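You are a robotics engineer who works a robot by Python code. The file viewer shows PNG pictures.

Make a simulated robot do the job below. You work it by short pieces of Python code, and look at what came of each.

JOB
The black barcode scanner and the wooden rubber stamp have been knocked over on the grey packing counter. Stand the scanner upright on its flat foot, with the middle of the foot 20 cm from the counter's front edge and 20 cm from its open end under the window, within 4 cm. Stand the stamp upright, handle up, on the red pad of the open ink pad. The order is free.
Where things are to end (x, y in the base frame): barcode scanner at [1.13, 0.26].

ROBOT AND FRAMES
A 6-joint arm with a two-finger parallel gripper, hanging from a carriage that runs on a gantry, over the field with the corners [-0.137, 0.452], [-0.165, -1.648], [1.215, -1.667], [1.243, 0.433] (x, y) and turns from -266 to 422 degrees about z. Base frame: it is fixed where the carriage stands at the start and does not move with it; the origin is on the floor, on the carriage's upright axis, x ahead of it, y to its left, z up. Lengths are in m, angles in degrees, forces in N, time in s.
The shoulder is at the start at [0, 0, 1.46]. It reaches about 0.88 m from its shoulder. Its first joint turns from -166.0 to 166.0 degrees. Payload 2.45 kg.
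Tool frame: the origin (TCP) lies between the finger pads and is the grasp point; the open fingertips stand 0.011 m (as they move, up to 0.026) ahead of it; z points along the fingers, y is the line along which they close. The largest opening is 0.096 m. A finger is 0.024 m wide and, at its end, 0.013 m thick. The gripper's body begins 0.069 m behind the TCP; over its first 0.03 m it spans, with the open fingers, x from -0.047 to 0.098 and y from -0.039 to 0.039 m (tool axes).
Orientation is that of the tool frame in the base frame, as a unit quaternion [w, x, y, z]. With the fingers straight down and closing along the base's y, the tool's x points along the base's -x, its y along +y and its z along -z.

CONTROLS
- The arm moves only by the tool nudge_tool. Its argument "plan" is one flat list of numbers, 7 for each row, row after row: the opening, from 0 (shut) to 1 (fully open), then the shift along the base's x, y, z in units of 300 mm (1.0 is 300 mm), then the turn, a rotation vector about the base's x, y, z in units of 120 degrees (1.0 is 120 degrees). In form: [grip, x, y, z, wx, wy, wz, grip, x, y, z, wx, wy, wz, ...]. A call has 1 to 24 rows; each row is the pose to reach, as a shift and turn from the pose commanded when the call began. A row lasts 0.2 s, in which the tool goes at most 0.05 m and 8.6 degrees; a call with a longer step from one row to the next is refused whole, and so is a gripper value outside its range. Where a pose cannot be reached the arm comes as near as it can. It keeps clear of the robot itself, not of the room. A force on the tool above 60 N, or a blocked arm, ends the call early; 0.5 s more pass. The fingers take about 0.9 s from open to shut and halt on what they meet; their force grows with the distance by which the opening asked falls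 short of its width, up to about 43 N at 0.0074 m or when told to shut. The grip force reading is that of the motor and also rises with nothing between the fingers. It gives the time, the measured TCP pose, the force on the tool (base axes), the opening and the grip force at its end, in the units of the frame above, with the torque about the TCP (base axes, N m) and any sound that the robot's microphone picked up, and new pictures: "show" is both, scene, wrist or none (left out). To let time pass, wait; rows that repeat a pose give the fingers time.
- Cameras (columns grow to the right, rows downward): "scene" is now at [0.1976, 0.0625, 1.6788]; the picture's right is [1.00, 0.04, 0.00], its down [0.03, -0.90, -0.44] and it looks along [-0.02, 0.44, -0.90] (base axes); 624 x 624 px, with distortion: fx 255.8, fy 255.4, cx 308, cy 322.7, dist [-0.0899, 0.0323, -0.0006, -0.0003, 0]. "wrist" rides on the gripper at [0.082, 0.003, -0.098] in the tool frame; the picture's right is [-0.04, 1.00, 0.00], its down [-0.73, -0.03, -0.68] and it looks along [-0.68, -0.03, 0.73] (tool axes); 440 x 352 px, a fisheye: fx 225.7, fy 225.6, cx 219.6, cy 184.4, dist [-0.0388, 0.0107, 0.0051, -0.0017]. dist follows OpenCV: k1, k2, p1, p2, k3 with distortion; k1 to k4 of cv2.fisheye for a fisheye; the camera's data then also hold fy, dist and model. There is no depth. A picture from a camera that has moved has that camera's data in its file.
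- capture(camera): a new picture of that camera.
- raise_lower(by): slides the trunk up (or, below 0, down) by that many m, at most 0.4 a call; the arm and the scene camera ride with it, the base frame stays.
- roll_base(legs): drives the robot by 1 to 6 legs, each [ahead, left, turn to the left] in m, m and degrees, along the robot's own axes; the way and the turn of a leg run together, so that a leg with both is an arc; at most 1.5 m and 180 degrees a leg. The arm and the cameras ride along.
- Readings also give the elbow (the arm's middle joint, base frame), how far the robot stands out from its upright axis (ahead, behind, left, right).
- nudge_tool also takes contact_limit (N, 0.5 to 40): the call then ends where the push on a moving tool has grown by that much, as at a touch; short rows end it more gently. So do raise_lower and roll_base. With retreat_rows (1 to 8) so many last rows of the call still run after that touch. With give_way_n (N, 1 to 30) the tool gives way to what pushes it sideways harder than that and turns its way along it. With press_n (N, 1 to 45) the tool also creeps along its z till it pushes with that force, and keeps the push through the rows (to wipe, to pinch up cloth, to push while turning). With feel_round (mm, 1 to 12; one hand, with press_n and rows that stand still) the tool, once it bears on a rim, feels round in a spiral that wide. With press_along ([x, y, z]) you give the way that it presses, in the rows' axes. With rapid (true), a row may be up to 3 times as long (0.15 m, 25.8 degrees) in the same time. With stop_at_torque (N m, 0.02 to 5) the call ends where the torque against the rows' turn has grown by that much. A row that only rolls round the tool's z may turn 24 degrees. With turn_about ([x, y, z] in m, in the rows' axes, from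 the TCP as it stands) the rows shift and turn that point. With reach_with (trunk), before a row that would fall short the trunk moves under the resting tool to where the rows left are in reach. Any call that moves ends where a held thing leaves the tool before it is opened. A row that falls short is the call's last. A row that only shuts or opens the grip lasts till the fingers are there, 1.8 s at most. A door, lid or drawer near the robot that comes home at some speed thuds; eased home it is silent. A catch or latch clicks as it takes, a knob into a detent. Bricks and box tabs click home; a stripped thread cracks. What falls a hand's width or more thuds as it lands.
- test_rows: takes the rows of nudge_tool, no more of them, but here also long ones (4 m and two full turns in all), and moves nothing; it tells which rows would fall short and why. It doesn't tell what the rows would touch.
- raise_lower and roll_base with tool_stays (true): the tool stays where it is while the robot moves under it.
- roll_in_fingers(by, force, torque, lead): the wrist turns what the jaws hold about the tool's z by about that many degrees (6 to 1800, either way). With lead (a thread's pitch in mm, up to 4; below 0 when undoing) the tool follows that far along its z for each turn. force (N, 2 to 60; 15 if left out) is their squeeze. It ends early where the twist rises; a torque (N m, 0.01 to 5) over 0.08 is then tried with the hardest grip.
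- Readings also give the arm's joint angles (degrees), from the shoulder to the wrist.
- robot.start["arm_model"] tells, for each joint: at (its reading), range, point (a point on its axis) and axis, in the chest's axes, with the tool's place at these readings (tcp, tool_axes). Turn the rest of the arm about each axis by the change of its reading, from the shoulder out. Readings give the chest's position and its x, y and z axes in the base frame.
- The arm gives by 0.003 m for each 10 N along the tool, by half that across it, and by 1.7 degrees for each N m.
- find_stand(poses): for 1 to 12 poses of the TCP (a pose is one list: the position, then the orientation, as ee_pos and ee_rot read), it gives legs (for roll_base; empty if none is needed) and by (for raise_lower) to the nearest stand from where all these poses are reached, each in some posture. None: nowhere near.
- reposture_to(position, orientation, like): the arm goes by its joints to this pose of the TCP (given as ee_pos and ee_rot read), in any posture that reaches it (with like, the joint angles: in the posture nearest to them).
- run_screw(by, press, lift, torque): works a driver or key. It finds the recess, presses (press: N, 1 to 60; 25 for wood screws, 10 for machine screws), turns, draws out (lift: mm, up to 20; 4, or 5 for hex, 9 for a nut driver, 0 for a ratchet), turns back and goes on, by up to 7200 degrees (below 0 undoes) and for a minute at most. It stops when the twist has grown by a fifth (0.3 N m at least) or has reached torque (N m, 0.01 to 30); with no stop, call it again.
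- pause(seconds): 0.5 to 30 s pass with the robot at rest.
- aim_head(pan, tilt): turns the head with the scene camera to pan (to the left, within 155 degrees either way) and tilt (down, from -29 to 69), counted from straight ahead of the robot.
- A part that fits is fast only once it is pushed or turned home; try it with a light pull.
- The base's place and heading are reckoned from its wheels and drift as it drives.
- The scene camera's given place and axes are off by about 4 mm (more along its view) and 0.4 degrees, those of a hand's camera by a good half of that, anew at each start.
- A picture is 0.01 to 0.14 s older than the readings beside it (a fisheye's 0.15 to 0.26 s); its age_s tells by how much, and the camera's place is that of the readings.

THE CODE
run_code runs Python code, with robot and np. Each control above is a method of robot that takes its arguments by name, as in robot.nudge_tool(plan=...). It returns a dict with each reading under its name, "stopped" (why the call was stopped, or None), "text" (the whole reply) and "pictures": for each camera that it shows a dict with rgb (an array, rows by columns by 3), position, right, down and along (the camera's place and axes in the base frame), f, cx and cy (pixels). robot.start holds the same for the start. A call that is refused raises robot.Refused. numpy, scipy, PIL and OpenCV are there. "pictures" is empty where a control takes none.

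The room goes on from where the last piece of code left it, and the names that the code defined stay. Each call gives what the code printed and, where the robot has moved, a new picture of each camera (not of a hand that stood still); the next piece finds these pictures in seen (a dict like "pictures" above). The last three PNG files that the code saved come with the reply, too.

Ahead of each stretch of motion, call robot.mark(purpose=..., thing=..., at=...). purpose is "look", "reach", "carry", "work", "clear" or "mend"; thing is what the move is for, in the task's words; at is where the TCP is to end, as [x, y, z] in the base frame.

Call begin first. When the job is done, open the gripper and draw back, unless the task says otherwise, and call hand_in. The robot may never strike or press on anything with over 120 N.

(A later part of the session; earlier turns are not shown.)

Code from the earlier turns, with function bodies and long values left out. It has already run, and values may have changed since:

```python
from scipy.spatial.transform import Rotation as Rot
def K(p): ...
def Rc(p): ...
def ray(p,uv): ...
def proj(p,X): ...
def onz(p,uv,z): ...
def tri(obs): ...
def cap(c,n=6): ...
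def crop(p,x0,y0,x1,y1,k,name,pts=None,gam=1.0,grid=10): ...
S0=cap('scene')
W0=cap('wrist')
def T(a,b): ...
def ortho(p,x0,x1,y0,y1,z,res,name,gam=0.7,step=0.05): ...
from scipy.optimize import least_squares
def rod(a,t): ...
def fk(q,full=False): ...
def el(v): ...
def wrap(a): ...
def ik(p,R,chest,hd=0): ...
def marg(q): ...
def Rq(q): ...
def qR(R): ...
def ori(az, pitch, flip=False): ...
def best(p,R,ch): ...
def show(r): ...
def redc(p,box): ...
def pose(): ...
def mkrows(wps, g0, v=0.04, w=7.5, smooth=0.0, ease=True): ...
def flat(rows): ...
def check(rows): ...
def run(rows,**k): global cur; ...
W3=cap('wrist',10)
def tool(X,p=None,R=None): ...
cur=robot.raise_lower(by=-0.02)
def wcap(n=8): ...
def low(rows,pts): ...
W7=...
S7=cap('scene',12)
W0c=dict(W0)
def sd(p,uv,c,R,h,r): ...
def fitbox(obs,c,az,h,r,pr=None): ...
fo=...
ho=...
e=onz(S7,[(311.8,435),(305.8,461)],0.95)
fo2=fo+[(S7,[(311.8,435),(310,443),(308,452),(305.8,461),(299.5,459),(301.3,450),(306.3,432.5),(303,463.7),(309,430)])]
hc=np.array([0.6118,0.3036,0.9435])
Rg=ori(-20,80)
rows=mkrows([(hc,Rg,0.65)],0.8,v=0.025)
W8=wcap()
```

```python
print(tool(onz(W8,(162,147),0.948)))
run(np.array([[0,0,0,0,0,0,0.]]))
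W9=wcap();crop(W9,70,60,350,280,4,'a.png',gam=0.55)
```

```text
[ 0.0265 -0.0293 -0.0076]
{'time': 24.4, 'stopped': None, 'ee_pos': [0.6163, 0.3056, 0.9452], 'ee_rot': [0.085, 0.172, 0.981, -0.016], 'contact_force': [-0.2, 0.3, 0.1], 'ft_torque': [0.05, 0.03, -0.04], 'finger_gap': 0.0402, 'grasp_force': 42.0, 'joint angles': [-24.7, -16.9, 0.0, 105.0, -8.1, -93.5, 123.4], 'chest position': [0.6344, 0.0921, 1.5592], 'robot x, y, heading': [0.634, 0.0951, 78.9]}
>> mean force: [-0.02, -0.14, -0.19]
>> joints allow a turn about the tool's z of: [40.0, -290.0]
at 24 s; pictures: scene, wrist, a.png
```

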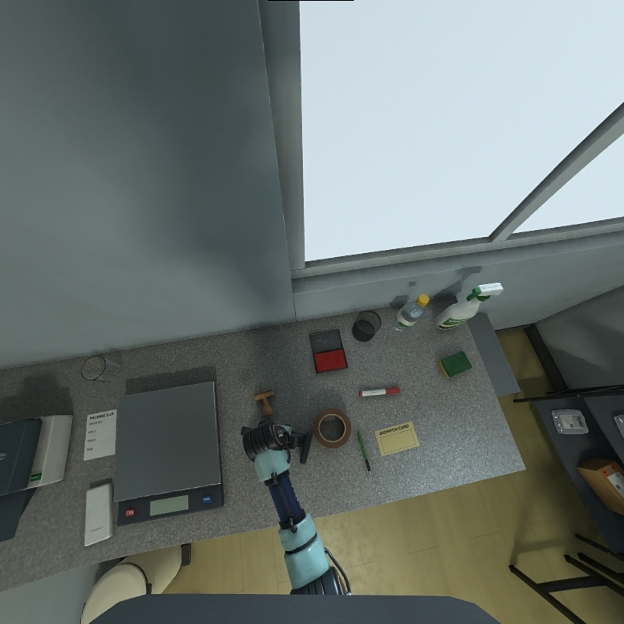

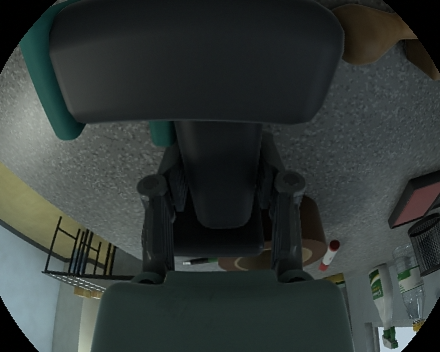

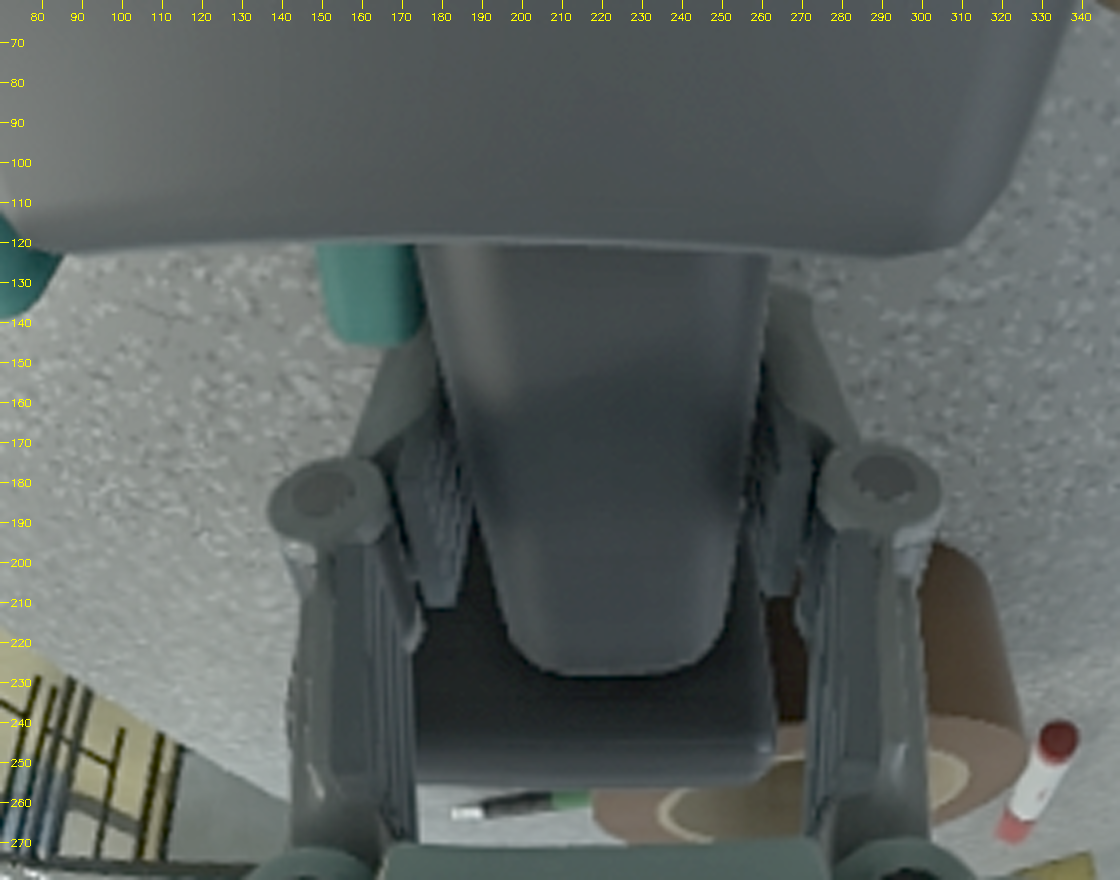

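```python
meas=pose
p9,R9=meas()
cmd=[np.array([0.6152,0.3062,0.945]),R9.copy()]
def pose(): return cmd[0].copy(),cmd[1].copy()
def wcap(n=8):
    W=cap('wrist',n);p,R=meas();W['position']=W['position']+R@np.array([0,-0.0023,0]);W['p']=p;W['R']=R;return W
def tool(X):
    p,R=meas();return (np.array(X)-p)@R
def run(rows,**k):
    global cur
    cur=robot.nudge_tool(plan=flat(rows),**k);show(cur)
    if cur['stopped']: cmd[0],cmd[1]=meas()
    else: cmd[0]=cmd[0]+rows[-1,1:4];cmd[1]=Rot.from_rotvec(rows[-1,4:]).as_matrix()@cmd[1]
    return cur
a=np.radians(-25.3);dn=np.array([np.cos(a),np.sin(a),0]);zz=np.array([0,0,-1.])
Rsc_t=R9.T@np.c_[zz,np.cross(-dn,zz),-dn];foot_t=tool([0.671,0.267,0.942]);print(foot_t)
Rp=rod([0,0,1],np.radians(-5))@Rsc_t.T
goal=np.array([1.128,0.259,0.91]);pp=goal-Rp@foot_t;print(pp,Rp)
corn=[foot_t+Rsc_t@np.array([x,y,0]) for x in(-.032,.032) for y in(-.045,.045)]
rows=mkrows([(cmd[0]+[-0.003,0,0.085],R9,0),(pp+[0,0,0.03],Rp,0)],0,smooth=0.8,v=0.032,w=6)
t=np.clip((np.arange(len(rows))-3)/(len(rows)-4),0,1)
rows[:,3]+=0.036*np.sin(np.pi*t)**0.8
check(rows);print(robot.test_rows(plan=flat(rows))['text'])
for a in rows:
    R=Rot.from_rotvec(a[4:]).as_matrix()@R9;P=cmd[0]+a[1:4];C=np.array([P+R@c for c in corn]);print(np.round(P,3),np.round(C[C[:,2].argmin()],3),np.round(ik(P,R,np.array(cur['chest position']),78.9)[0]))
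print(np.round(ik(pp,Rp,np.array(cur['chest position']),78.9)))
```

```text
[-0.063  -0.0177  0.0143]
[1.1238 0.2478 0.9759] [[ 0.1798 -0.0846  0.9801]
 [ 0.0777 -0.992  -0.0999]
 [ 0.9806  0.0941 -0.1718]]
32 margins [18, 13, 8, 9, 13, 17, 18, 17, 16, 16, 16, 17, 18, 19, 20, 22, 25, 27, 23, 16, 7, -4, 2, 18, 35, 49, 53, 56, 60, 63, 60, 57] [  46.    5.   59. -106.  -40.  -67.]
Traceback (most recent call last):
  File "code23", line 24, in <module>
    check(rows);print(robot.test_rows(plan=flat(rows))['text'])
                      ~~~~~~~~~~~~~~~^^^^^^^^^^^^^^^^^
Refused: plan must be a list of 7 to 168 entries
at 24 s; pictures: none, as the robot has not moved
```

```python
def dump(rows,corn):
  for a in rows:
    R=Rot.from_rotvec(a[4:]).as_matrix()@cmd[1];P=cmd[0]+a[1:4];C=np.array([P+R@c for c in corn]);print(np.round(P,3),np.round(C[C[:,2].argmin()],3),np.round(ik(P,R,np.array(cur['chest position']),78.9)[0]))
dump(rows[::2],corn)
```

```text
[0.615 0.306 0.961] [0.689 0.308 0.926] [-25. -17. 108.  -8. -97. 123.]
[0.615 0.306 1.02 ] [0.65  0.227 0.984] [ -25.  -18.  120.   -9. -107.  122.]
[0.645 0.302 1.035] [0.671 0.224 0.991] [ -20.  -22.  125.  -12. -102.  125.]
[0.681 0.298 1.042] [0.698 0.224 0.988] [-14. -27. 129. -15. -93. 128.]
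[0.717 0.294 1.047] [0.727 0.226 0.983] [ -6. -32. 131. -17. -83. 130.]
[0.753 0.29  1.051] [0.756 0.231 0.978] [  4. -35. 131. -18. -72. 132.]
[0.789 0.286 1.053] [0.787 0.237 0.973] [ 14. -37. 129. -18. -60. 134.]
[0.826 0.282 1.054] [0.821 0.245 0.968] [ 24. -37. 127. -17. -49. 136.]
[0.862 0.278 1.054] [0.856 0.254 0.964] [ 32. -35. 122. -16. -39. 140.]
[0.898 0.274 1.052] [0.893 0.264 0.959] [ 38. -33. 117. -19. -31. 149.]
[0.934 0.269 1.049] [0.932 0.273 0.956] [ 41. -29. 111. -27. -24. 165.]
[0.97  0.265 1.045] [0.974 0.282 0.953] [  44.  -25.  105.  -45.  -20. -170.]
[1.006 0.261 1.039] [1.017 0.29  0.95 ] [  45.  -19.   97.  -69.  -20. -137.]
[1.042 0.257 1.032] [1.061 0.296 0.948] [  45.  -13.   88.  -87.  -24. -110.]
[1.079 0.253 1.023] [1.106 0.3   0.947] [ 45.  -6.  77. -98. -31. -89.]
[1.115 0.249 1.013] [1.152 0.301 0.944] [  46.    2.   64. -104.  -38.  -72.]
at 24 s; pictures: none, as the robot has not moved
```

```python
def carry(azf):
    Rp=rod([0,0,1],np.radians(azf))@Rsc_t.T;pp=goal-Rp@foot_t
    rows=mkrows([(cmd[0]+[-0.003,0,0.085],R9,0),(pp+[0,0,0.03],Rp,0)],0,smooth=0.7,v=0.044,w=7)
    t=np.clip((np.arange(len(rows))-2)/(len(rows)-3),0,1)
    rows[:,3]+=0.042*np.abs(np.sin(np.pi*t))**0.8
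    return rows,pp,Rp
for azf in (30,36,42):
    rows,pp,Rp=carry(azf);check(rows);print(np.round(ik(pp,Rp,np.array(cur['chest position']),78.9)[:1]))
rows,pp,Rp=carry(38);dump(rows,corn);print(robot.test_rows(plan=flat(rows))['text'], np.linalg.norm(np.diff(rows[:,1:4],axis=0),axis=1).max())
```

```text
24 margins [17, 10, 9, 14, 17, 15, 14, 14, 15, 16, 18, 20, 24, 27, 31, 35, 40, 45, 50, 54, 57, 61, 51, 39] [ 70.   2.  62. 125. -25.  43.]
[[ 70.   6.  50. 137. -30.  30.]]
23 margins [17, 10, 9, 14, 17, 15, 14, 14, 15, 17, 19, 22, 26, 30, 35, 39, 45, 51, 56, 59, 63, 60, 50] [ 74.   4.  60. 114. -32.  51.]
[[ 74.   9.  47. 125. -37.  38.]]
23 margins [17, 10, 9, 14, 17, 15, 14, 14, 15, 17, 20, 23, 27, 31, 36, 41, 46, 52, 58, 62, 65, 62, 55] [ 77.   7.  57. 107. -40.  55.]
[[ 77.  12.  43. 116. -44.  42.]]
[0.614 0.306 0.967] [0.688 0.308 0.932] [-25. -17. 109.  -8. -98. 123.]
[0.614 0.306 1.009] [0.649 0.227 0.974] [ -25.  -18.  117.   -8. -105.  122.]
[0.627 0.305 1.029] [0.659 0.226 0.989] [ -22.  -19.  123.   -9. -106.  121.]
[0.652 0.302 1.038] [0.678 0.224 0.991] [ -15.  -23.  127.   -9. -101.  120.]
[0.678 0.299 1.043] [0.697 0.224 0.99 ] [ -7. -27. 130.  -8. -95. 117.]
[0.704 0.296 1.048] [0.717 0.225 0.988] [  2. -30. 132.  -5. -88. 113.]
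[0.73  0.293 1.052] [0.737 0.227 0.985] [ 13. -32. 133.  -2. -82. 108.]
[0.756 0.29  1.055] [0.758 0.23  0.983] [ 24. -33. 133.   4. -77. 102.]
[0.782 0.287 1.058] [0.779 0.234 0.98 ] [ 35. -33. 132.  10. -73.  95.]
[0.808 0.284 1.059] [0.8   0.239 0.978] [ 45. -32. 130.  17. -71.  89.]
[0.834 0.281 1.06 ] [0.822 0.244 0.975] [ 53. -30. 128.  24. -69.  85.]
[0.86  0.278 1.06 ] [0.844 0.25  0.972] [ 60. -28. 124.  30. -68.  82.]
[0.886 0.276 1.059] [0.868 0.257 0.969] [ 65. -26. 121.  36. -66.  80.]
[0.912 0.273 1.058] [0.892 0.263 0.967] [ 69. -23. 117.  42. -64.  79.]
[0.938 0.27  1.055] [0.916 0.27  0.964] [ 72. -21. 112.  47. -61.  79.]
[0.964 0.267 1.052] [0.942 0.277 0.962] [ 74. -18. 107.  52. -58.  79.]
[0.99  0.264 1.048] [0.968 0.284 0.959] [ 76. -15. 102.  58. -54.  79.]
[1.016 0.261 1.043] [0.995 0.291 0.957] [ 77. -13.  96.  64. -50.  78.]
[1.042 0.258 1.038] [1.023 0.297 0.954] [ 77.  -9.  90.  71. -46.  76.]
[1.068 0.255 1.031] [1.051 0.303 0.952] [ 77.  -6.  83.  79. -42.  73.]
[1.094 0.252 1.024] [1.081 0.308 0.95 ] [ 76.  -2.  75.  89. -38.  68.]
[1.12  0.249 1.016] [1.11  0.312 0.947] [ 75.   2.  66. 102. -35.  60.]
[1.133 0.248 1.006] [1.13  0.204 0.94 ] [ 75.   5.  59. 111. -35.  53.]
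every row is in reach 0.04225780551140594
at 24 s; pictures: scene, wrist
```

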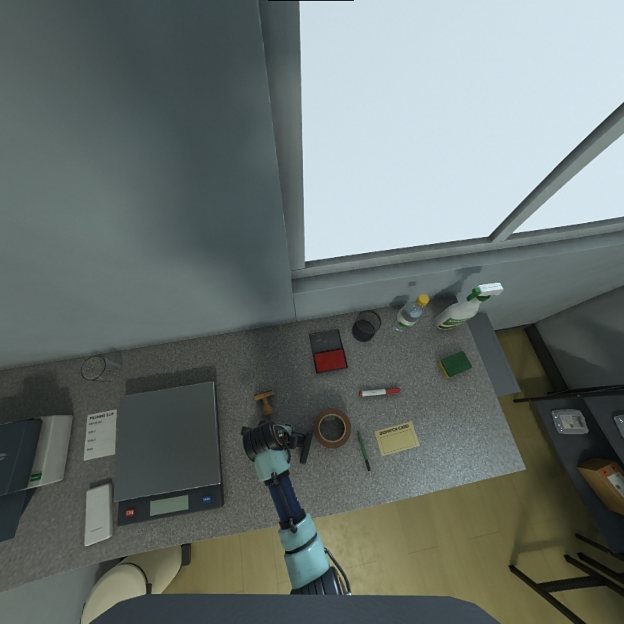

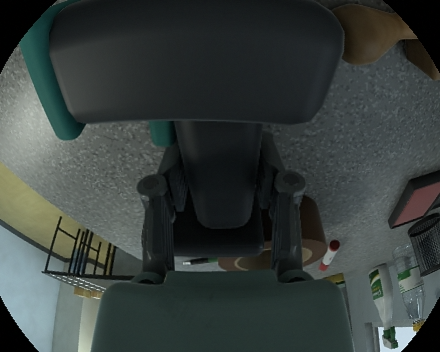

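```python
t=np.clip((np.arange(len(rows))-1)/(len(rows)-2),0,1);rows[:,3]+=0.008*np.abs(np.sin(np.pi*t))**0.7
robot.mark(purpose='carry',thing='barcode scanner',at=pp.tolist())
if check(rows):
    run(rows);W10=wcap();crop(W10,70,60,350,280,4,'a.png',gam=0.55)
    S10=cap('scene',8);crop(S10,400,370,520,480,8,'b.png',gam=0.7)
```

```text
23 margins [17, 10, 9, 13, 16, 14, 13, 13, 14, 16, 18, 21, 25, 29, 33, 38, 44, 50, 56, 60, 63, 63, 53] [ 75.   5.  59. 111. -35.  53.]
{'time': 29.6, 'stopped': None, 'ee_pos': [1.13, 0.2489, 1.0054], 'ee_rot': [-0.178, 0.714, 0.274, 0.619], 'contact_force': [0.2, -0.3, -2.7], 'ft_torque': [-0.03, -0.04, -0.05], 'finger_gap': 0.0402, 'grasp_force': 42.1, 'joint angles': [74.3, 4.8, 0.0, 58.9, 112.2, -34.9, 52.4], 'chest position': [0.6343, 0.0921, 1.5592], 'robot x, y, heading': [0.634, 0.0951, 78.9]}
>> joints allow a turn about the tool's z of: [120.0, -220.0]
at 30 s; pictures: scene, wrist, a.png, b.png
```

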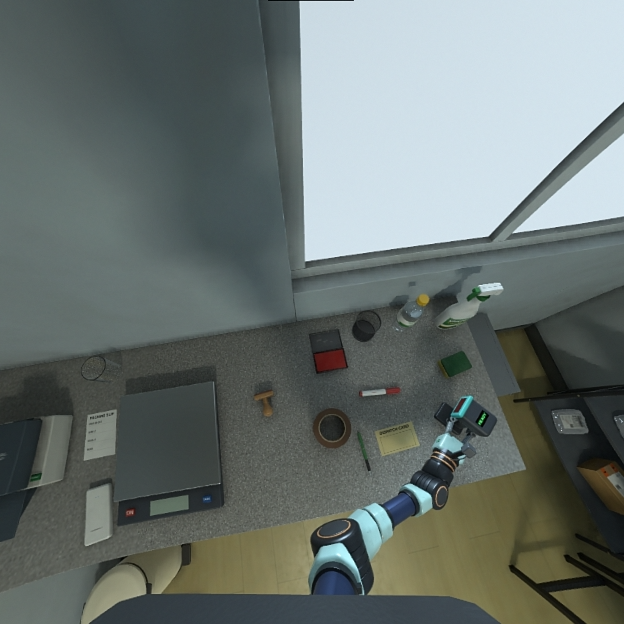

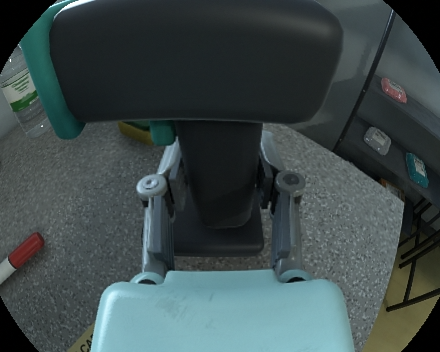

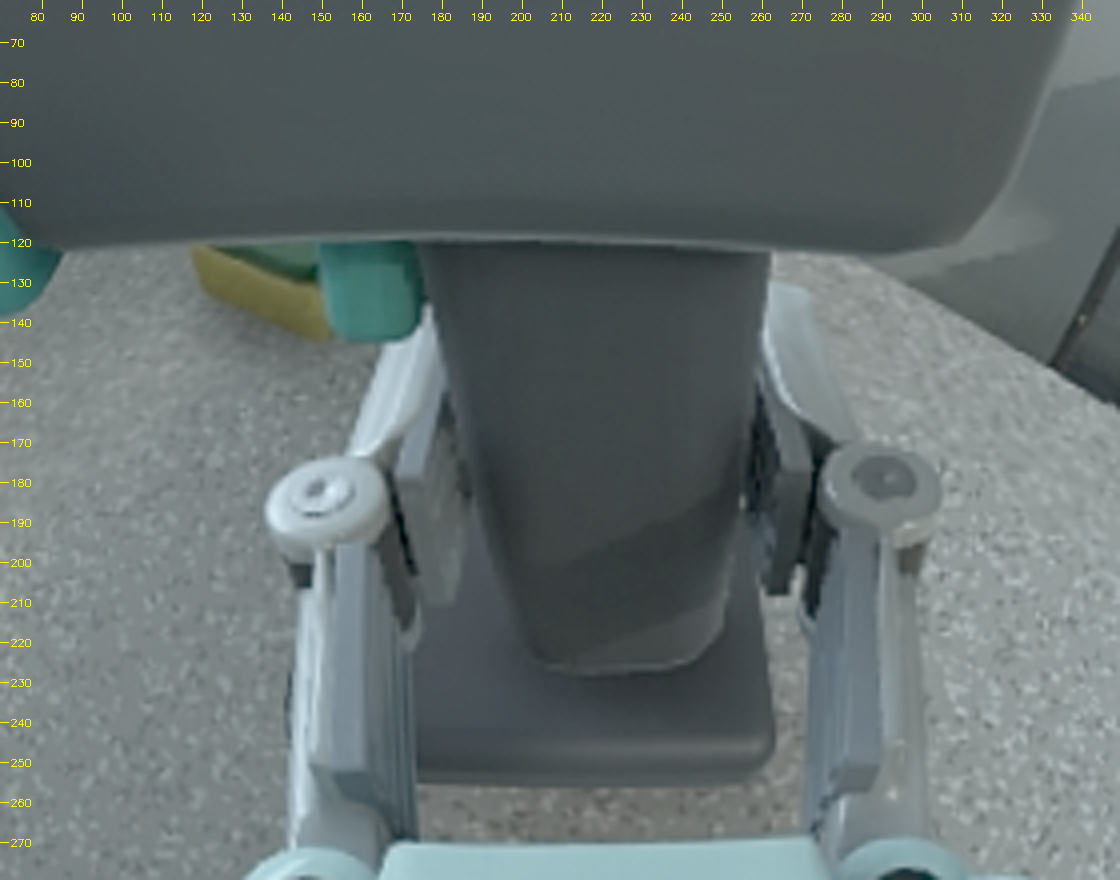

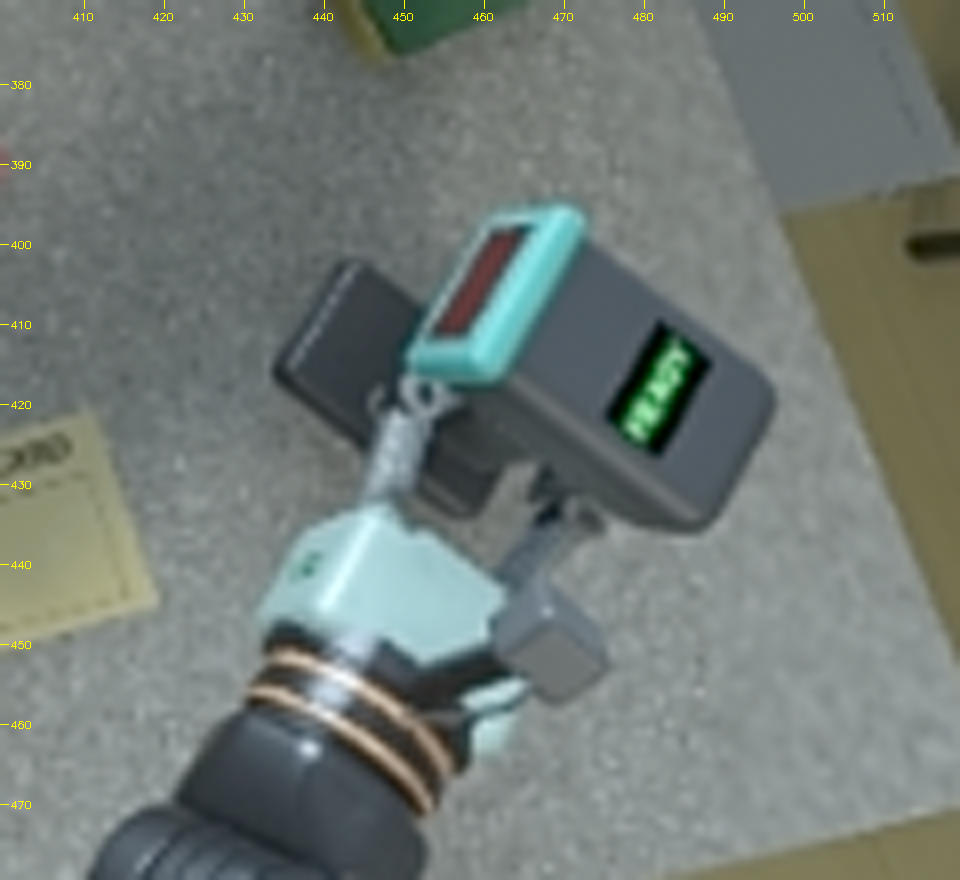

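```python
print(onz(S10,[(443.5,401.5),(458.5,434.5)],0.95).mean(0),onz(S10,[(526,469),(497,396),(440,483.5)],0.91))
rows=np.array([[0,0.001,0,-d,0,0,0] for d in (0.01,0.02,0.024,0.026,0.028,0.030,0.032,0.034,0.036,0.038)])
run(rows,contact_limit=4)
W11=wcap();crop(W11,70,60,350,280,4,'a.png',gam=0.55)
```

```text
[1.1206 0.2574 0.95  ] [[1.3207 0.0575 0.91  ]
 [1.3274 0.2833 0.91  ]
 [1.0392 0.08   0.91  ]]
{'time': 31.5, 'stopped': "stopped in row 5: the force on the tool changed by as much as was asked; the commanded pose now lies on the row's line, as far along as the tool got", 'ee_pos': [1.1323, 0.2483, 0.9806], 'ee_rot': [-0.177, 0.714, 0.277, 0.619], 'contact_force': [-0.4, -0.5, -0.3], 'ft_torque': [-0.14, -0.02, -0.03], 'finger_gap': 0.0402, 'grasp_force': 42.2, 'joint angles': [74.3, 8.7, 0.0, 48.3, 120.0, -37.8, 42.2], 'chest position': [0.6345, 0.0921, 1.5592], 'robot x, y, heading': [0.634, 0.0951, 78.9]}
>> joints allow a turn about the tool's z of: [130.0, -210.0]
>> stopped in row 5: the force on the tool changed by as much as was asked; the commanded pose now lies on the row's line, as far along as the tool got
at 32 s; pictures: scene, wrist, a.png
```

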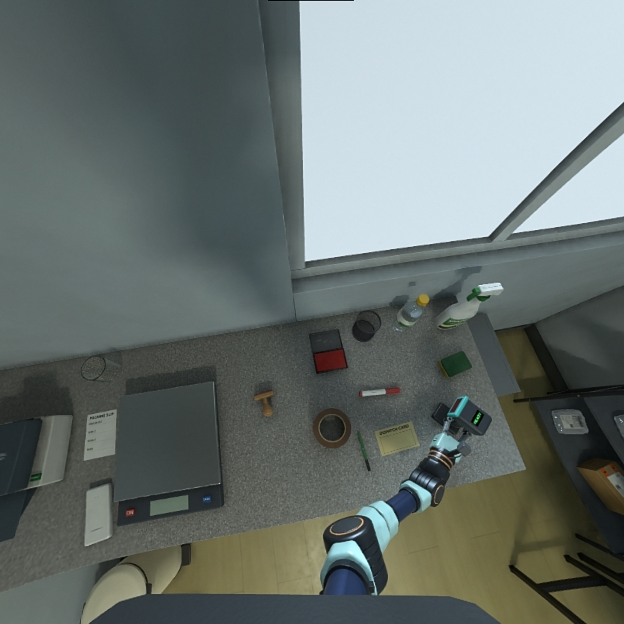

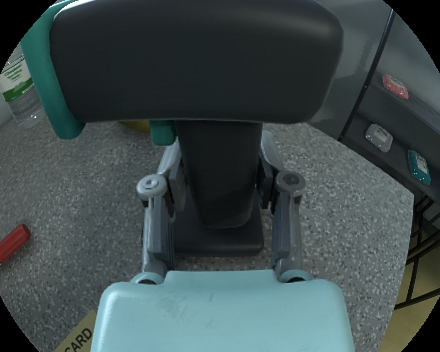

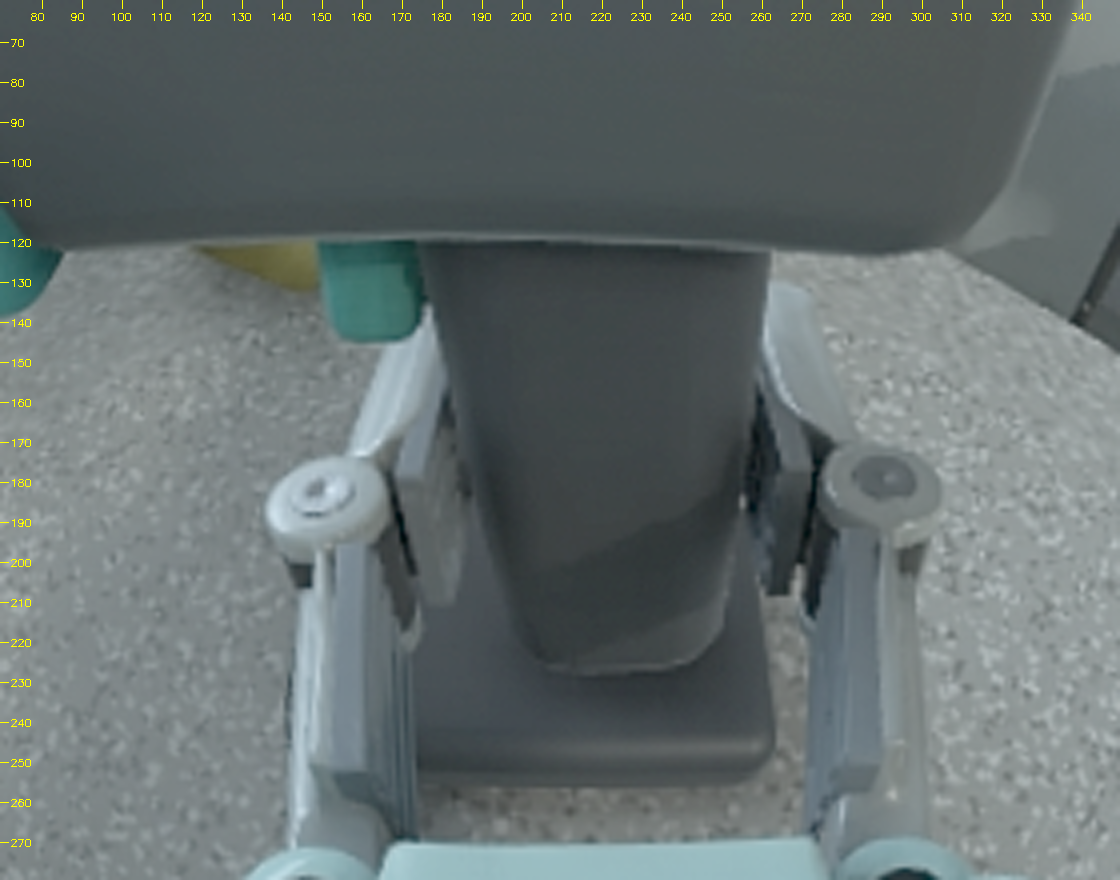

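```python
h=np.array([np.cos(np.radians(38)),np.sin(np.radians(38)),0])
robot.mark(purpose='clear',thing='barcode scanner',at=(cmd[0]-0.08*h).tolist())
rows=np.array([[g,0,0,0,0,0,0] for g in (0.46,0.56,0.75)]+[np.r_[0.78,-d*h+[0,0,d*0.06],0,0,0] for d in (0.012,0.035,0.06,0.08)])
check(rows);run(rows)
S12=cap('scene',10);crop(S12,400,370,520,480,8,'b.png',gam=0.7)
ortho(S12,0.46,0.88,0.3,0.6,0.93,0.0004,'a.png',step=0.02)
```

```text
7 margins [44, 44, 44, 46, 50, 54, 57] [ 84.  -4.  64. 107. -44.  53.]
{'time': 33.6, 'stopped': None, 'ee_pos': [1.0706, 0.2003, 0.9862], 'ee_rot': [-0.177, 0.714, 0.277, 0.618], 'contact_force': [-0.5, -0.4, 0.2], 'ft_torque': [0.03, 0.03, 0.02], 'finger_gap': 0.0753, 'grasp_force': 0.1, 'joint angles': [84.0, -3.5, 0.0, 64.7, 106.8, -43.9, 53.2], 'chest position': [0.6345, 0.0921, 1.5592], 'robot x, y, heading': [0.6341, 0.0951, 78.9]}
>> joints allow a turn about the tool's z of: [120.0, -220.0]
at 34 s; pictures: scene, wrist, b.png, a.png
```

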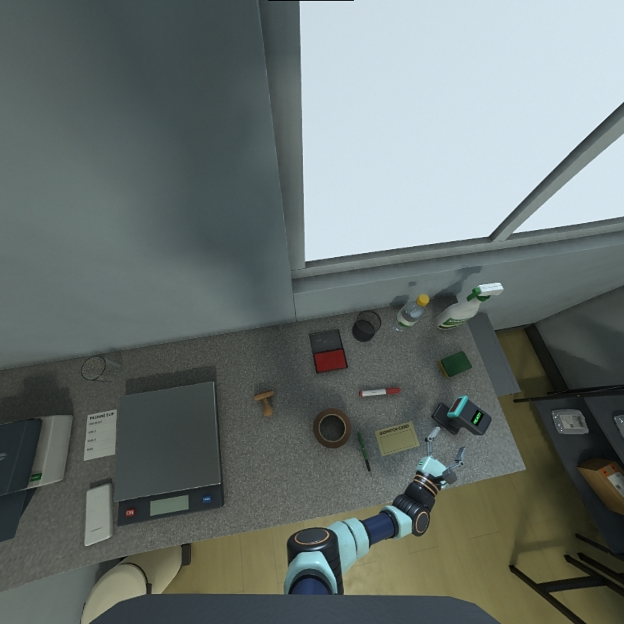

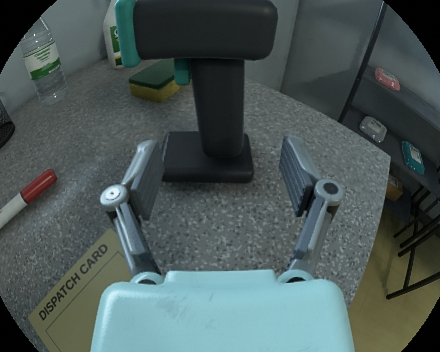

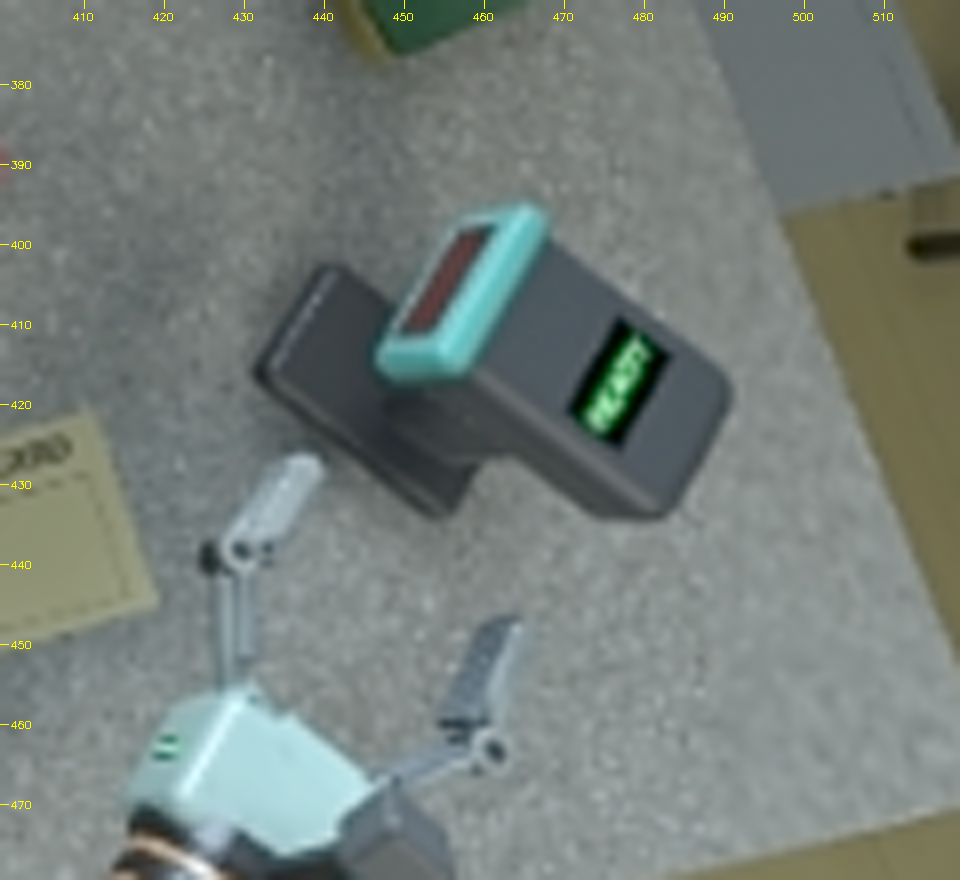

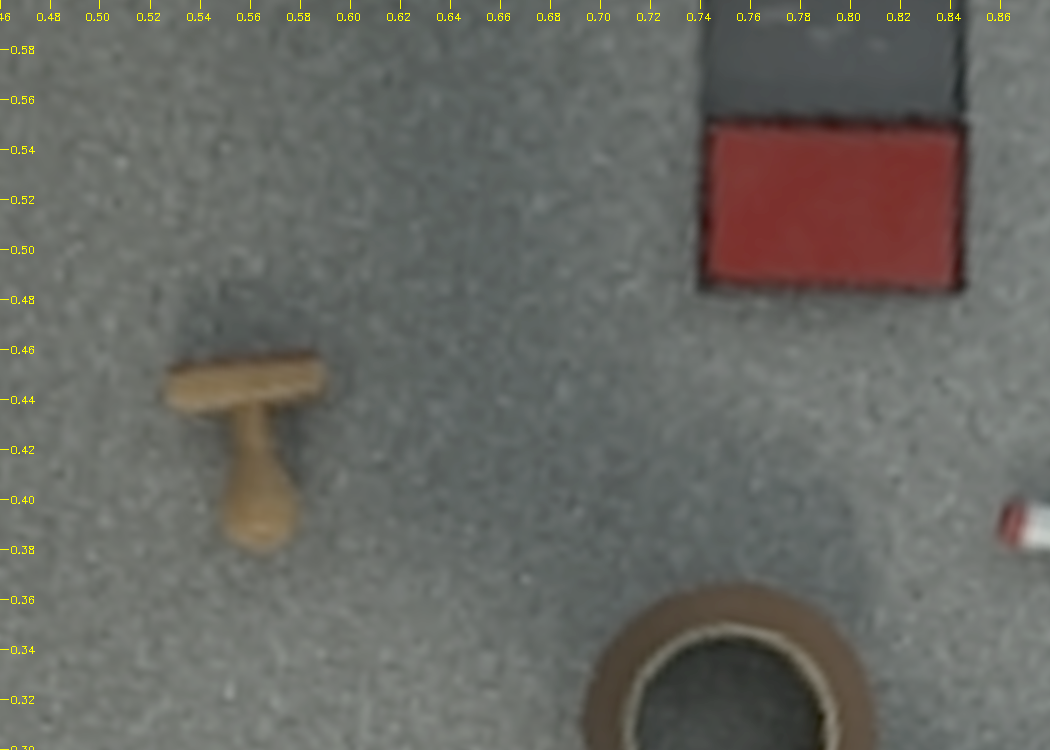

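```python
W12=wcap()
print('foot',onz(S12,[(441,402),(455,434.5)],0.922).mean(0),onz(W12,[(163,180.5),(253.5,182)],0.912),onz(W12,[(166,132),(254,171.5)],0.926).mean(0))
print('stamp',onz(W7,(302,27.5),0.926),onz(S12,proj(S12,[[0.527,0.450,0.93],[0.590,0.458,0.93],[0.529,0.435,0.93],[0.591,0.442,0.93]]),0.943),onz(S12,proj(S12,[0.5645,0.395,0.93]),0.926))
azs=96.5;hb=np.array([np.cos(np.radians(azs)),np.sin(np.radians(azs)),0])
face=np.array([0.5595,0.4545,0.911]);Rg=ori(azs,50)
pg=face-0.0125*hb+[0,0,0.012]-0.022*Rg[:,2];print(pg,np.round(ik(pg,Rg,np.array(cur['chest position']),78.9)[0]))
pre=pg-0.055*Rg[:,2]+[0,0,0.01]
rows=mkrows([(pre,Rg,0.92)],0.78,w=7.8);t=np.arange(1,len(rows)+1)/len(rows)
rows[:,3]+=0.075*np.abs(np.sin(np.pi*t))**0.7
check(rows);dump(rows,[np.array([0.105,0,-0.1])]);print(robot.test_rows(plan=flat(rows))['text'])
```

```text
foot [1.1259 0.256  0.922 ] [[1.079  0.276  0.912 ]
 [1.1351 0.2063 0.912 ]] [1.1285 0.2619 0.926 ]
stamp [0.5607 0.3936 0.926 ] [[0.5294 0.4484 0.943 ]
 [0.5914 0.4562 0.943 ]
 [0.5314 0.4336 0.943 ]
 [0.5924 0.4405 0.943 ]] [0.5639 0.3953 0.926 ]
[0.5625 0.428  0.9399] [-27. -20.  97. -10. -38.  15.]
21 margins [57, 51, 46, 37, -1, 18, 28, 25, 22, 20, 18, 17, 17, 17, 17, 19, 20, 23, 26, 30, 35] [-29. -28. 112. -10. -45.  16.]
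[1.057 0.204 1.005] [0.992 0.162 1.128] [ 83.  -9.  75. 100. -39.  65.]
[1.032 0.214 1.018] [0.978 0.169 1.145] [ 78. -15.  86.  91. -32.  83.]
[1.006 0.223 1.028] [0.964 0.176 1.158] [ 73. -20.  95.  78. -25. 105.]
[0.981 0.233 1.037] [0.95  0.181 1.169] [ 66. -25. 103.  56. -20. 135.]
[0.956 0.243 1.044] [0.936 0.186 1.176] [ 59. -28. 109.  26. -20. 173.]
[0.931 0.252 1.05 ] [0.922 0.19  1.181] [  51.  -31.  114.    2.  -24. -154.]
[0.906 0.262 1.055] [0.907 0.194 1.183] [  43.  -33.  119.  -12.  -32. -130.]
[0.881 0.272 1.059] [0.891 0.197 1.183] [  34.  -34.  122.  -19.  -40. -114.]
[0.856 0.281 1.062] [0.874 0.2   1.18 ] [  26.  -34.  125.  -21.  -48. -101.]
[0.83  0.291 1.063] [0.856 0.202 1.175] [ 19. -34. 127. -22. -55. -89.]
[0.805 0.301 1.064] [0.837 0.205 1.168] [ 13. -34. 129. -21. -61. -79.]
[0.78  0.311 1.063] [0.816 0.207 1.158] [  8. -33. 130. -19. -66. -70.]
[0.755 0.32  1.061] [0.795 0.21  1.147] [  3. -33. 130. -17. -69. -60.]
[0.73  0.33  1.058] [0.771 0.213 1.133] [ -1. -32. 130. -15. -70. -51.]
[0.705 0.34  1.053] [0.746 0.217 1.119] [ -5. -32. 130. -12. -70. -42.]
[0.68  0.349 1.048] [0.72  0.221 1.102] [ -9. -31. 128. -10. -69. -32.]
[0.654 0.359 1.041] [0.692 0.226 1.085] [-13. -31. 127.  -9. -66. -23.]
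[0.629 0.369 1.033] [0.662 0.231 1.066] [-17. -30. 124.  -8. -62. -13.]
[0.604 0.378 1.023] [0.631 0.238 1.047] [-22. -30. 121.  -7. -57.  -2.]
[0.579 0.388 1.012] [0.599 0.245 1.025] [-27. -29. 117.  -9. -51.   9.]
[0.567 0.393 0.992] [0.583 0.249 1.001] [-29. -28. 112. -10. -45.  16.]
would fall short: row 6, 7, 8, 9, 10, 11, 12, 13, 14, 15, 16, 17, 18, 19, 20, 21 (row 6: joint 6 at its end (1 is at the shoulder); short by 0.027 m and 8.0 degrees; another posture of the arm reaches the last pose; with reach_with the robot looks for a place from which the rows are in reach)
at 34 s; pictures: scene, wrist
```

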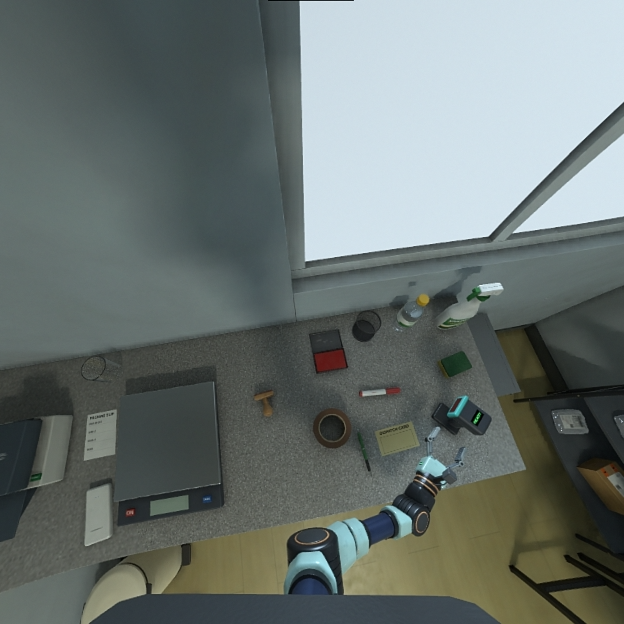

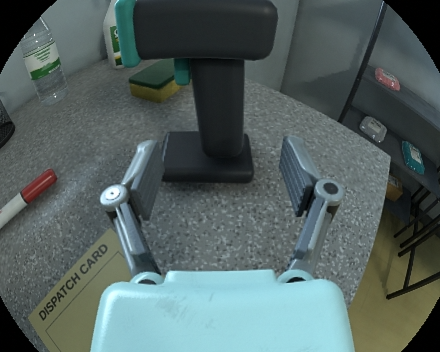

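```python
def Rz(d): return rod([0,0,1],np.radians(d))
def apr(R):
    z=R[:,2];a=np.degrees(np.arctan2(z[1],z[0]));p=-el(z);M=ori(a,p).T@R
    return np.array([a,p,np.degrees(np.arctan2(M[1,0],M[0,0]))])
def fromapr(v): return ori(v[0],v[1])@Rz(v[2])
def torows(L):
    out=[];prev=np.zeros(3);Pp,Rr=cmd;ms=mr=0
    for g,P,R in L:
        rv=Rot.from_matrix(R@cmd[1].T).as_rotvec();n=np.linalg.norm(rv)
        if n>1:
            alt=rv*(1-2*np.pi/n)
            if np.linalg.norm(alt-prev)<np.linalg.norm(rv-prev): rv=alt
        prev=rv;out.append(np.r_[g,P-cmd[0],rv])
        ms=max(ms,np.linalg.norm(P-Pp));mr=max(mr,np.degrees(Rot.from_matrix(R@Rr.T).magnitude()));Pp,Rr=P,R
    print('max step',ms,mr);return np.array(out)
def tt(N):
    st=np.ones(N);st[0]=st[-1]=0.6;return np.cumsum(st)/st.sum()
A0=apr(cmd[1]);A0[2]%=360;A1=apr(Rg);print(A0,A1)
L=[(0.78+0.14*t,cmd[0]+(pre-cmd[0])*t+[0,0,0.065*abs(np.sin(np.pi*t))**0.7],fromapr(A0+(A1-A0)*t)) for t in tt(24)]
rows=torows(L);check(rows);dump(rows,[np.array([0.105,0,-0.1])]);print(robot.test_rows(plan=flat(rows))['text'])
```

```text
[ 37.1616   9.896  174.7536] [96.5 50.  -0. ]
max step 0.025801268422811306 9.743666185255414
24 margins [59, 55, 52, 49, 46, 43, 41, 38, 36, 34, 31, 29, 28, 26, 25, 25, 25, 25, 26, 27, 28, 30, 33, 35] [-29. -28. 112. -10. -45.  16.]
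[1.056 0.204 0.997] [0.984 0.169 1.117] [ 84.  -7.  71. 101. -44.  54.]
[1.035 0.212 1.008] [0.957 0.186 1.128] [ 84. -11.  79.  94. -45.  54.]
[1.013 0.221 1.017] [0.93  0.202 1.134] [ 84. -14.  85.  88. -47.  52.]
[0.991 0.229 1.025] [0.901 0.216 1.138] [ 84. -17.  90.  83. -49.  49.]
[0.97  0.237 1.031] [0.872 0.229 1.139] [ 83. -20.  95.  79. -51.  45.]
[0.948 0.246 1.037] [0.844 0.239 1.137] [ 82. -23.  99.  76. -52.  40.]
[0.926 0.254 1.042] [0.815 0.247 1.134] [ 81. -25. 103.  73. -54.  35.]
[0.905 0.263 1.046] [0.787 0.253 1.13 ] [ 79. -28. 106.  70. -55.  29.]
[0.883 0.271 1.049] [0.759 0.256 1.124] [ 77. -30. 109.  67. -55.  24.]
[0.861 0.279 1.051] [0.733 0.258 1.116] [ 74. -32. 112.  65. -55.  18.]
[0.84  0.288 1.053] [0.709 0.257 1.108] [ 70. -35. 114.  62. -55.  13.]
[0.818 0.296 1.054] [0.686 0.255 1.099] [ 65. -37. 117.  60. -53.   8.]
[0.796 0.304 1.054] [0.666 0.252 1.09 ] [ 58. -38. 118.  57. -50.   4.]
[0.775 0.313 1.053] [0.648 0.248 1.081] [ 51. -40. 120.  53. -46.   2.]
[0.753 0.321 1.051] [0.633 0.243 1.072] [ 41. -41. 121.  47. -42.   3.]
[0.731 0.329 1.048] [0.62  0.238 1.063] [ 30. -41. 121.  39. -37.   6.]
[0.71  0.338 1.045] [0.609 0.234 1.054] [ 19. -41. 122.  28. -34.  13.]
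[0.688 0.346 1.04 ] [0.601 0.23  1.046] [  8. -41. 122.  16. -33.  21.]
[0.666 0.354 1.035] [0.595 0.228 1.038] [ -2. -39. 121.   6. -34.  27.]
[0.645 0.363 1.029] [0.59  0.228 1.031] [-10. -37. 120.  -2. -37.  29.]
[0.623 0.371 1.022] [0.587 0.231 1.024] [-17. -35. 119.  -6. -40.  28.]
[0.601 0.38  1.014] [0.585 0.235 1.017] [-22. -33. 117.  -9. -43.  25.]
[0.58  0.388 1.003] [0.584 0.243 1.01 ] [-27. -30. 114. -10. -45.  20.]
[0.567 0.393 0.992] [0.583 0.249 1.001] [-29. -28. 112. -10. -45.  16.]
every row is in reach
at 34 s; pictures: scene, wrist
```

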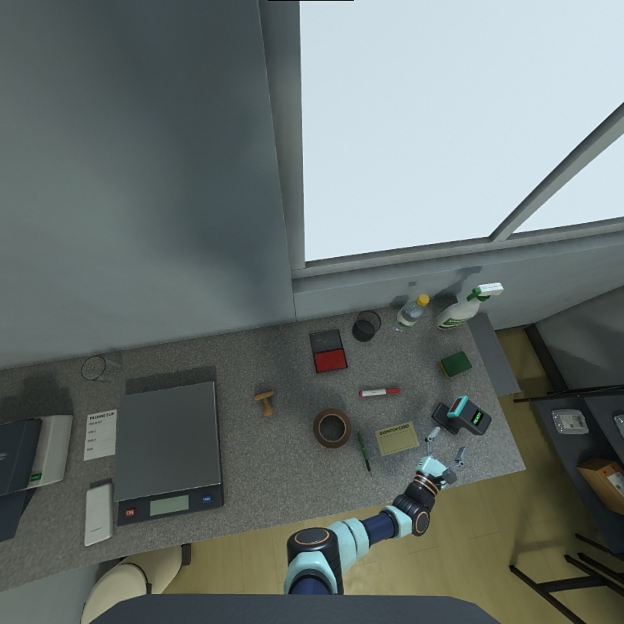

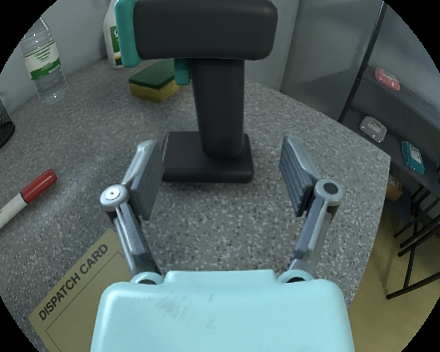

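```python
robot.mark(purpose='mend',thing='wooden rubber stamp',at=pg.tolist())
run(rows,rapid=True);print(cmd[0])
W13=wcap(10);crop(W13,140,40,300,190,7,'a.png',gam=0.7)
S13=cap('scene',8);ortho(S13,0.46,0.68,0.3,0.52,0.93,0.0003,'b.png',step=0.02)
```

```text
{'time': 38.9, 'stopped': None, 'ee_pos': [0.5671, 0.3906, 0.994], 'ee_rot': [-0.227, 0.703, -0.624, -0.254], 'contact_force': [0.8, 0.0, 0.6], 'ft_torque': [0.02, 0.01, 0.03], 'finger_gap': 0.0873, 'grasp_force': 0.1, 'joint angles': [-28.6, -27.8, 0.0, 112.5, -9.6, -45.8, 15.0], 'chest position': [0.6345, 0.092, 1.5592], 'robot x, y, heading': [0.634, 0.0951, 78.9]}
>> joints allow a turn about the tool's z of: [150.0, -180.0]
[0.5665 0.3929 0.992 ]
at 39 s; pictures: scene, wrist, a.png, b.png
```

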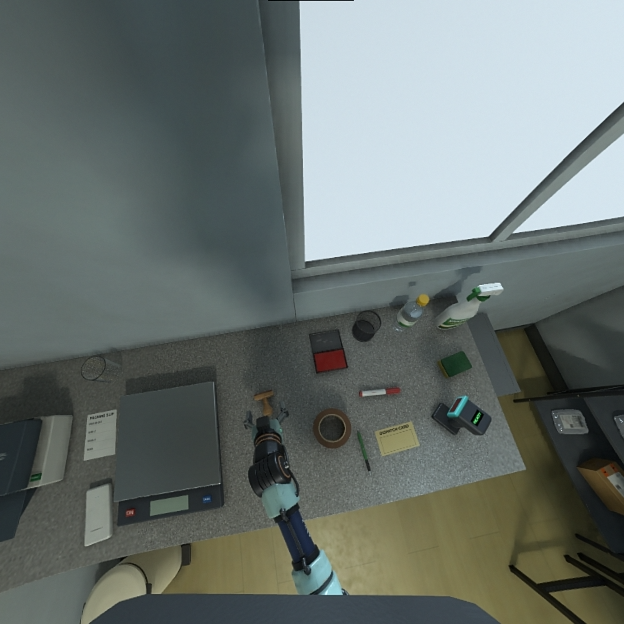

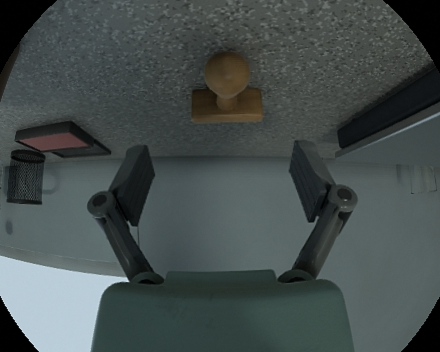

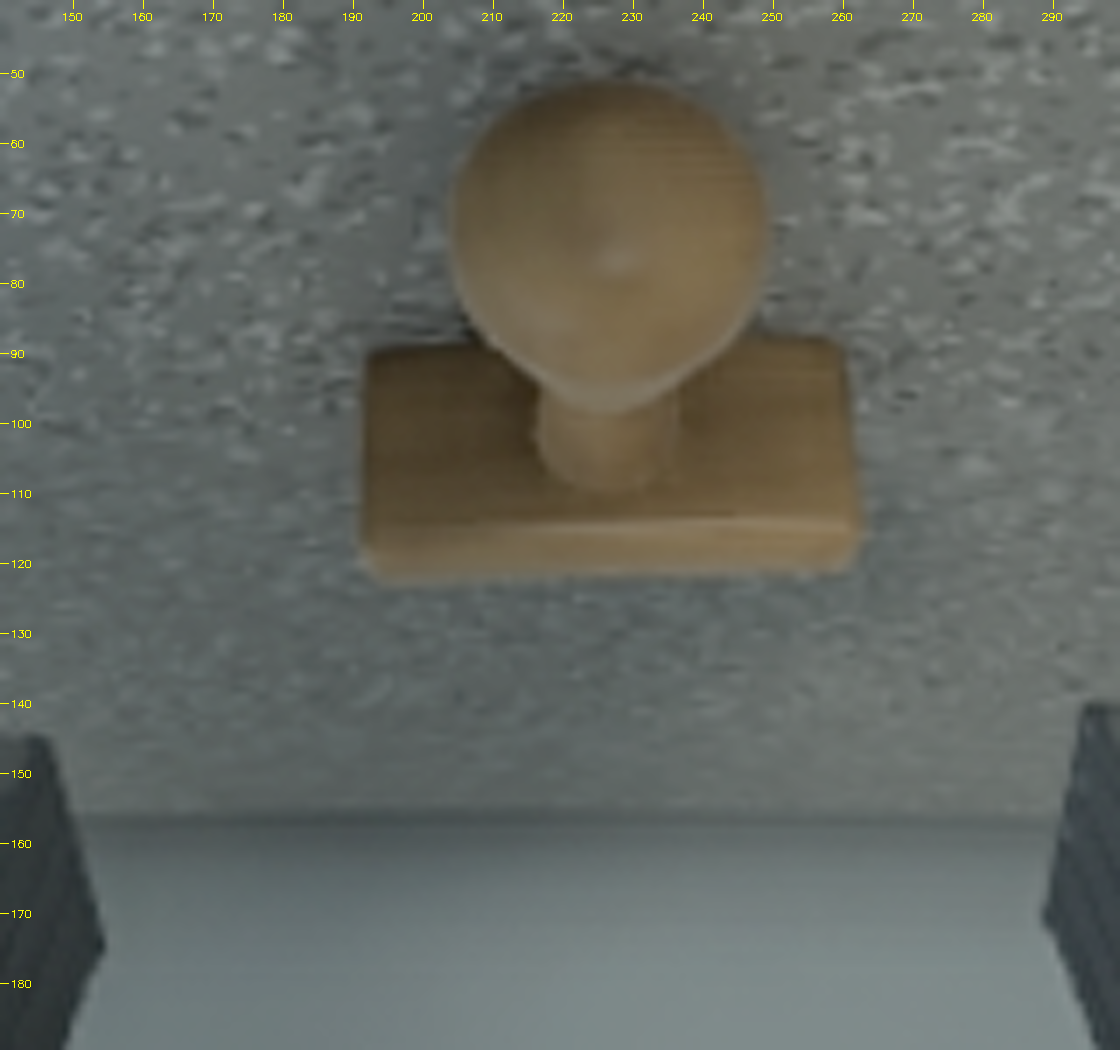

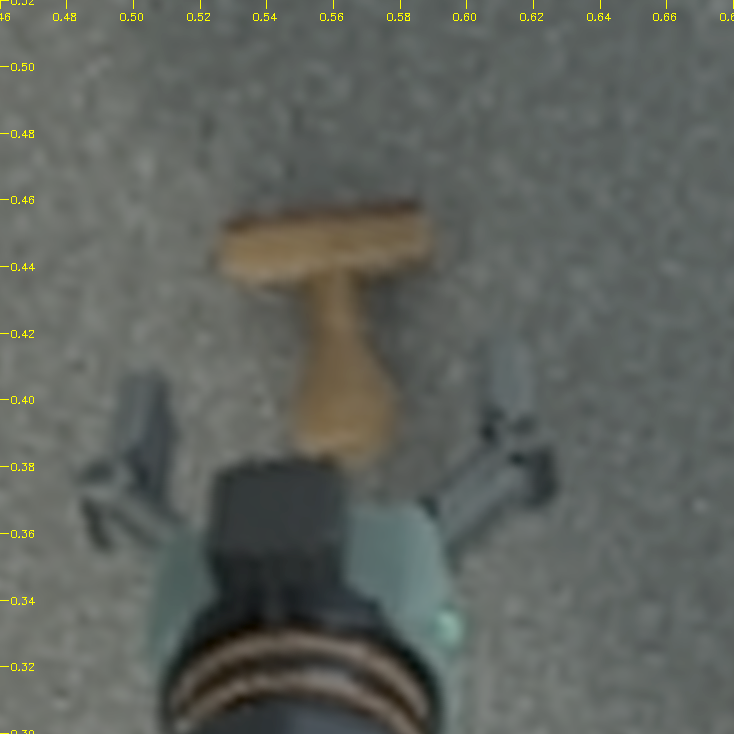

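```python
p13,R13=meas()
tips=np.array([p13+R13@np.array([-0.012,y,0.015]) for y in(-0.05,0.05)]);print(tips,onz(S13,proj(S13,tips),0.93))
print('W tips',proj(W13,[p13+R13@np.array([x,y,0.015]) for x in(0.012,-0.012) for y in(-0.0437,0.0437)]))
sp=proj(S13,np.c_[[(0.535,0.4535),(0.58,0.458),(0.535,0.435),(0.583,0.440),(0.5255,0.444),(0.589,0.450)],np.full(6,0.93)])
bo=[(W13,[(197,88.8),(205,88.5),(250,87.5),(256,87.6),(191.5,96),(191,112),(261,96),(262.3,112),(200,122.6),(225,121.8),(255,121.2)]),(S13,sp)]
xb=fitbox(bo,np.array([0.559,0.446,0.928]),96,np.array([0.008,0.031,0.017]),0.003)
print(tri([(W13,(226.8,73)),(S13,proj(S13,[0.5635,0.3955,0.93]))]),tri([(W13,(226.8,73)),(W7,(302,27.5))]))
crop(W13,5,110,125,170,9,'a.png',gam=0.6)
```

```text
[[0.6145 0.4152 0.9903]
 [0.5152 0.4034 0.9901]] [[0.6092 0.4208 0.93  ]
 [0.5023 0.4081 0.93  ]]
W tips [[153.2627 142.2439]
 [298.0292 137.6893]
 [160.9472 172.613 ]
 [292.2163 168.5361]]
c [0.5577 0.4471 0.9229] ypr [96.3277  1.7494  0.1182] h [0.0072 0.0309 0.015 ] off [ 0.0007 -0.0002 -0.0002 -0.0007  0.0002  0.0001] rms 0.09422127680788778
(array([0.5634, 0.3959, 0.9242]), [array([1. , 0.1]), array([ 0.2, -0.1])]) (array([0.5628, 0.395 , 0.9238]), [array([ 1.9, -1. ]), array([1.2, 1.4])])
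at 39 s; pictures: a.png
```

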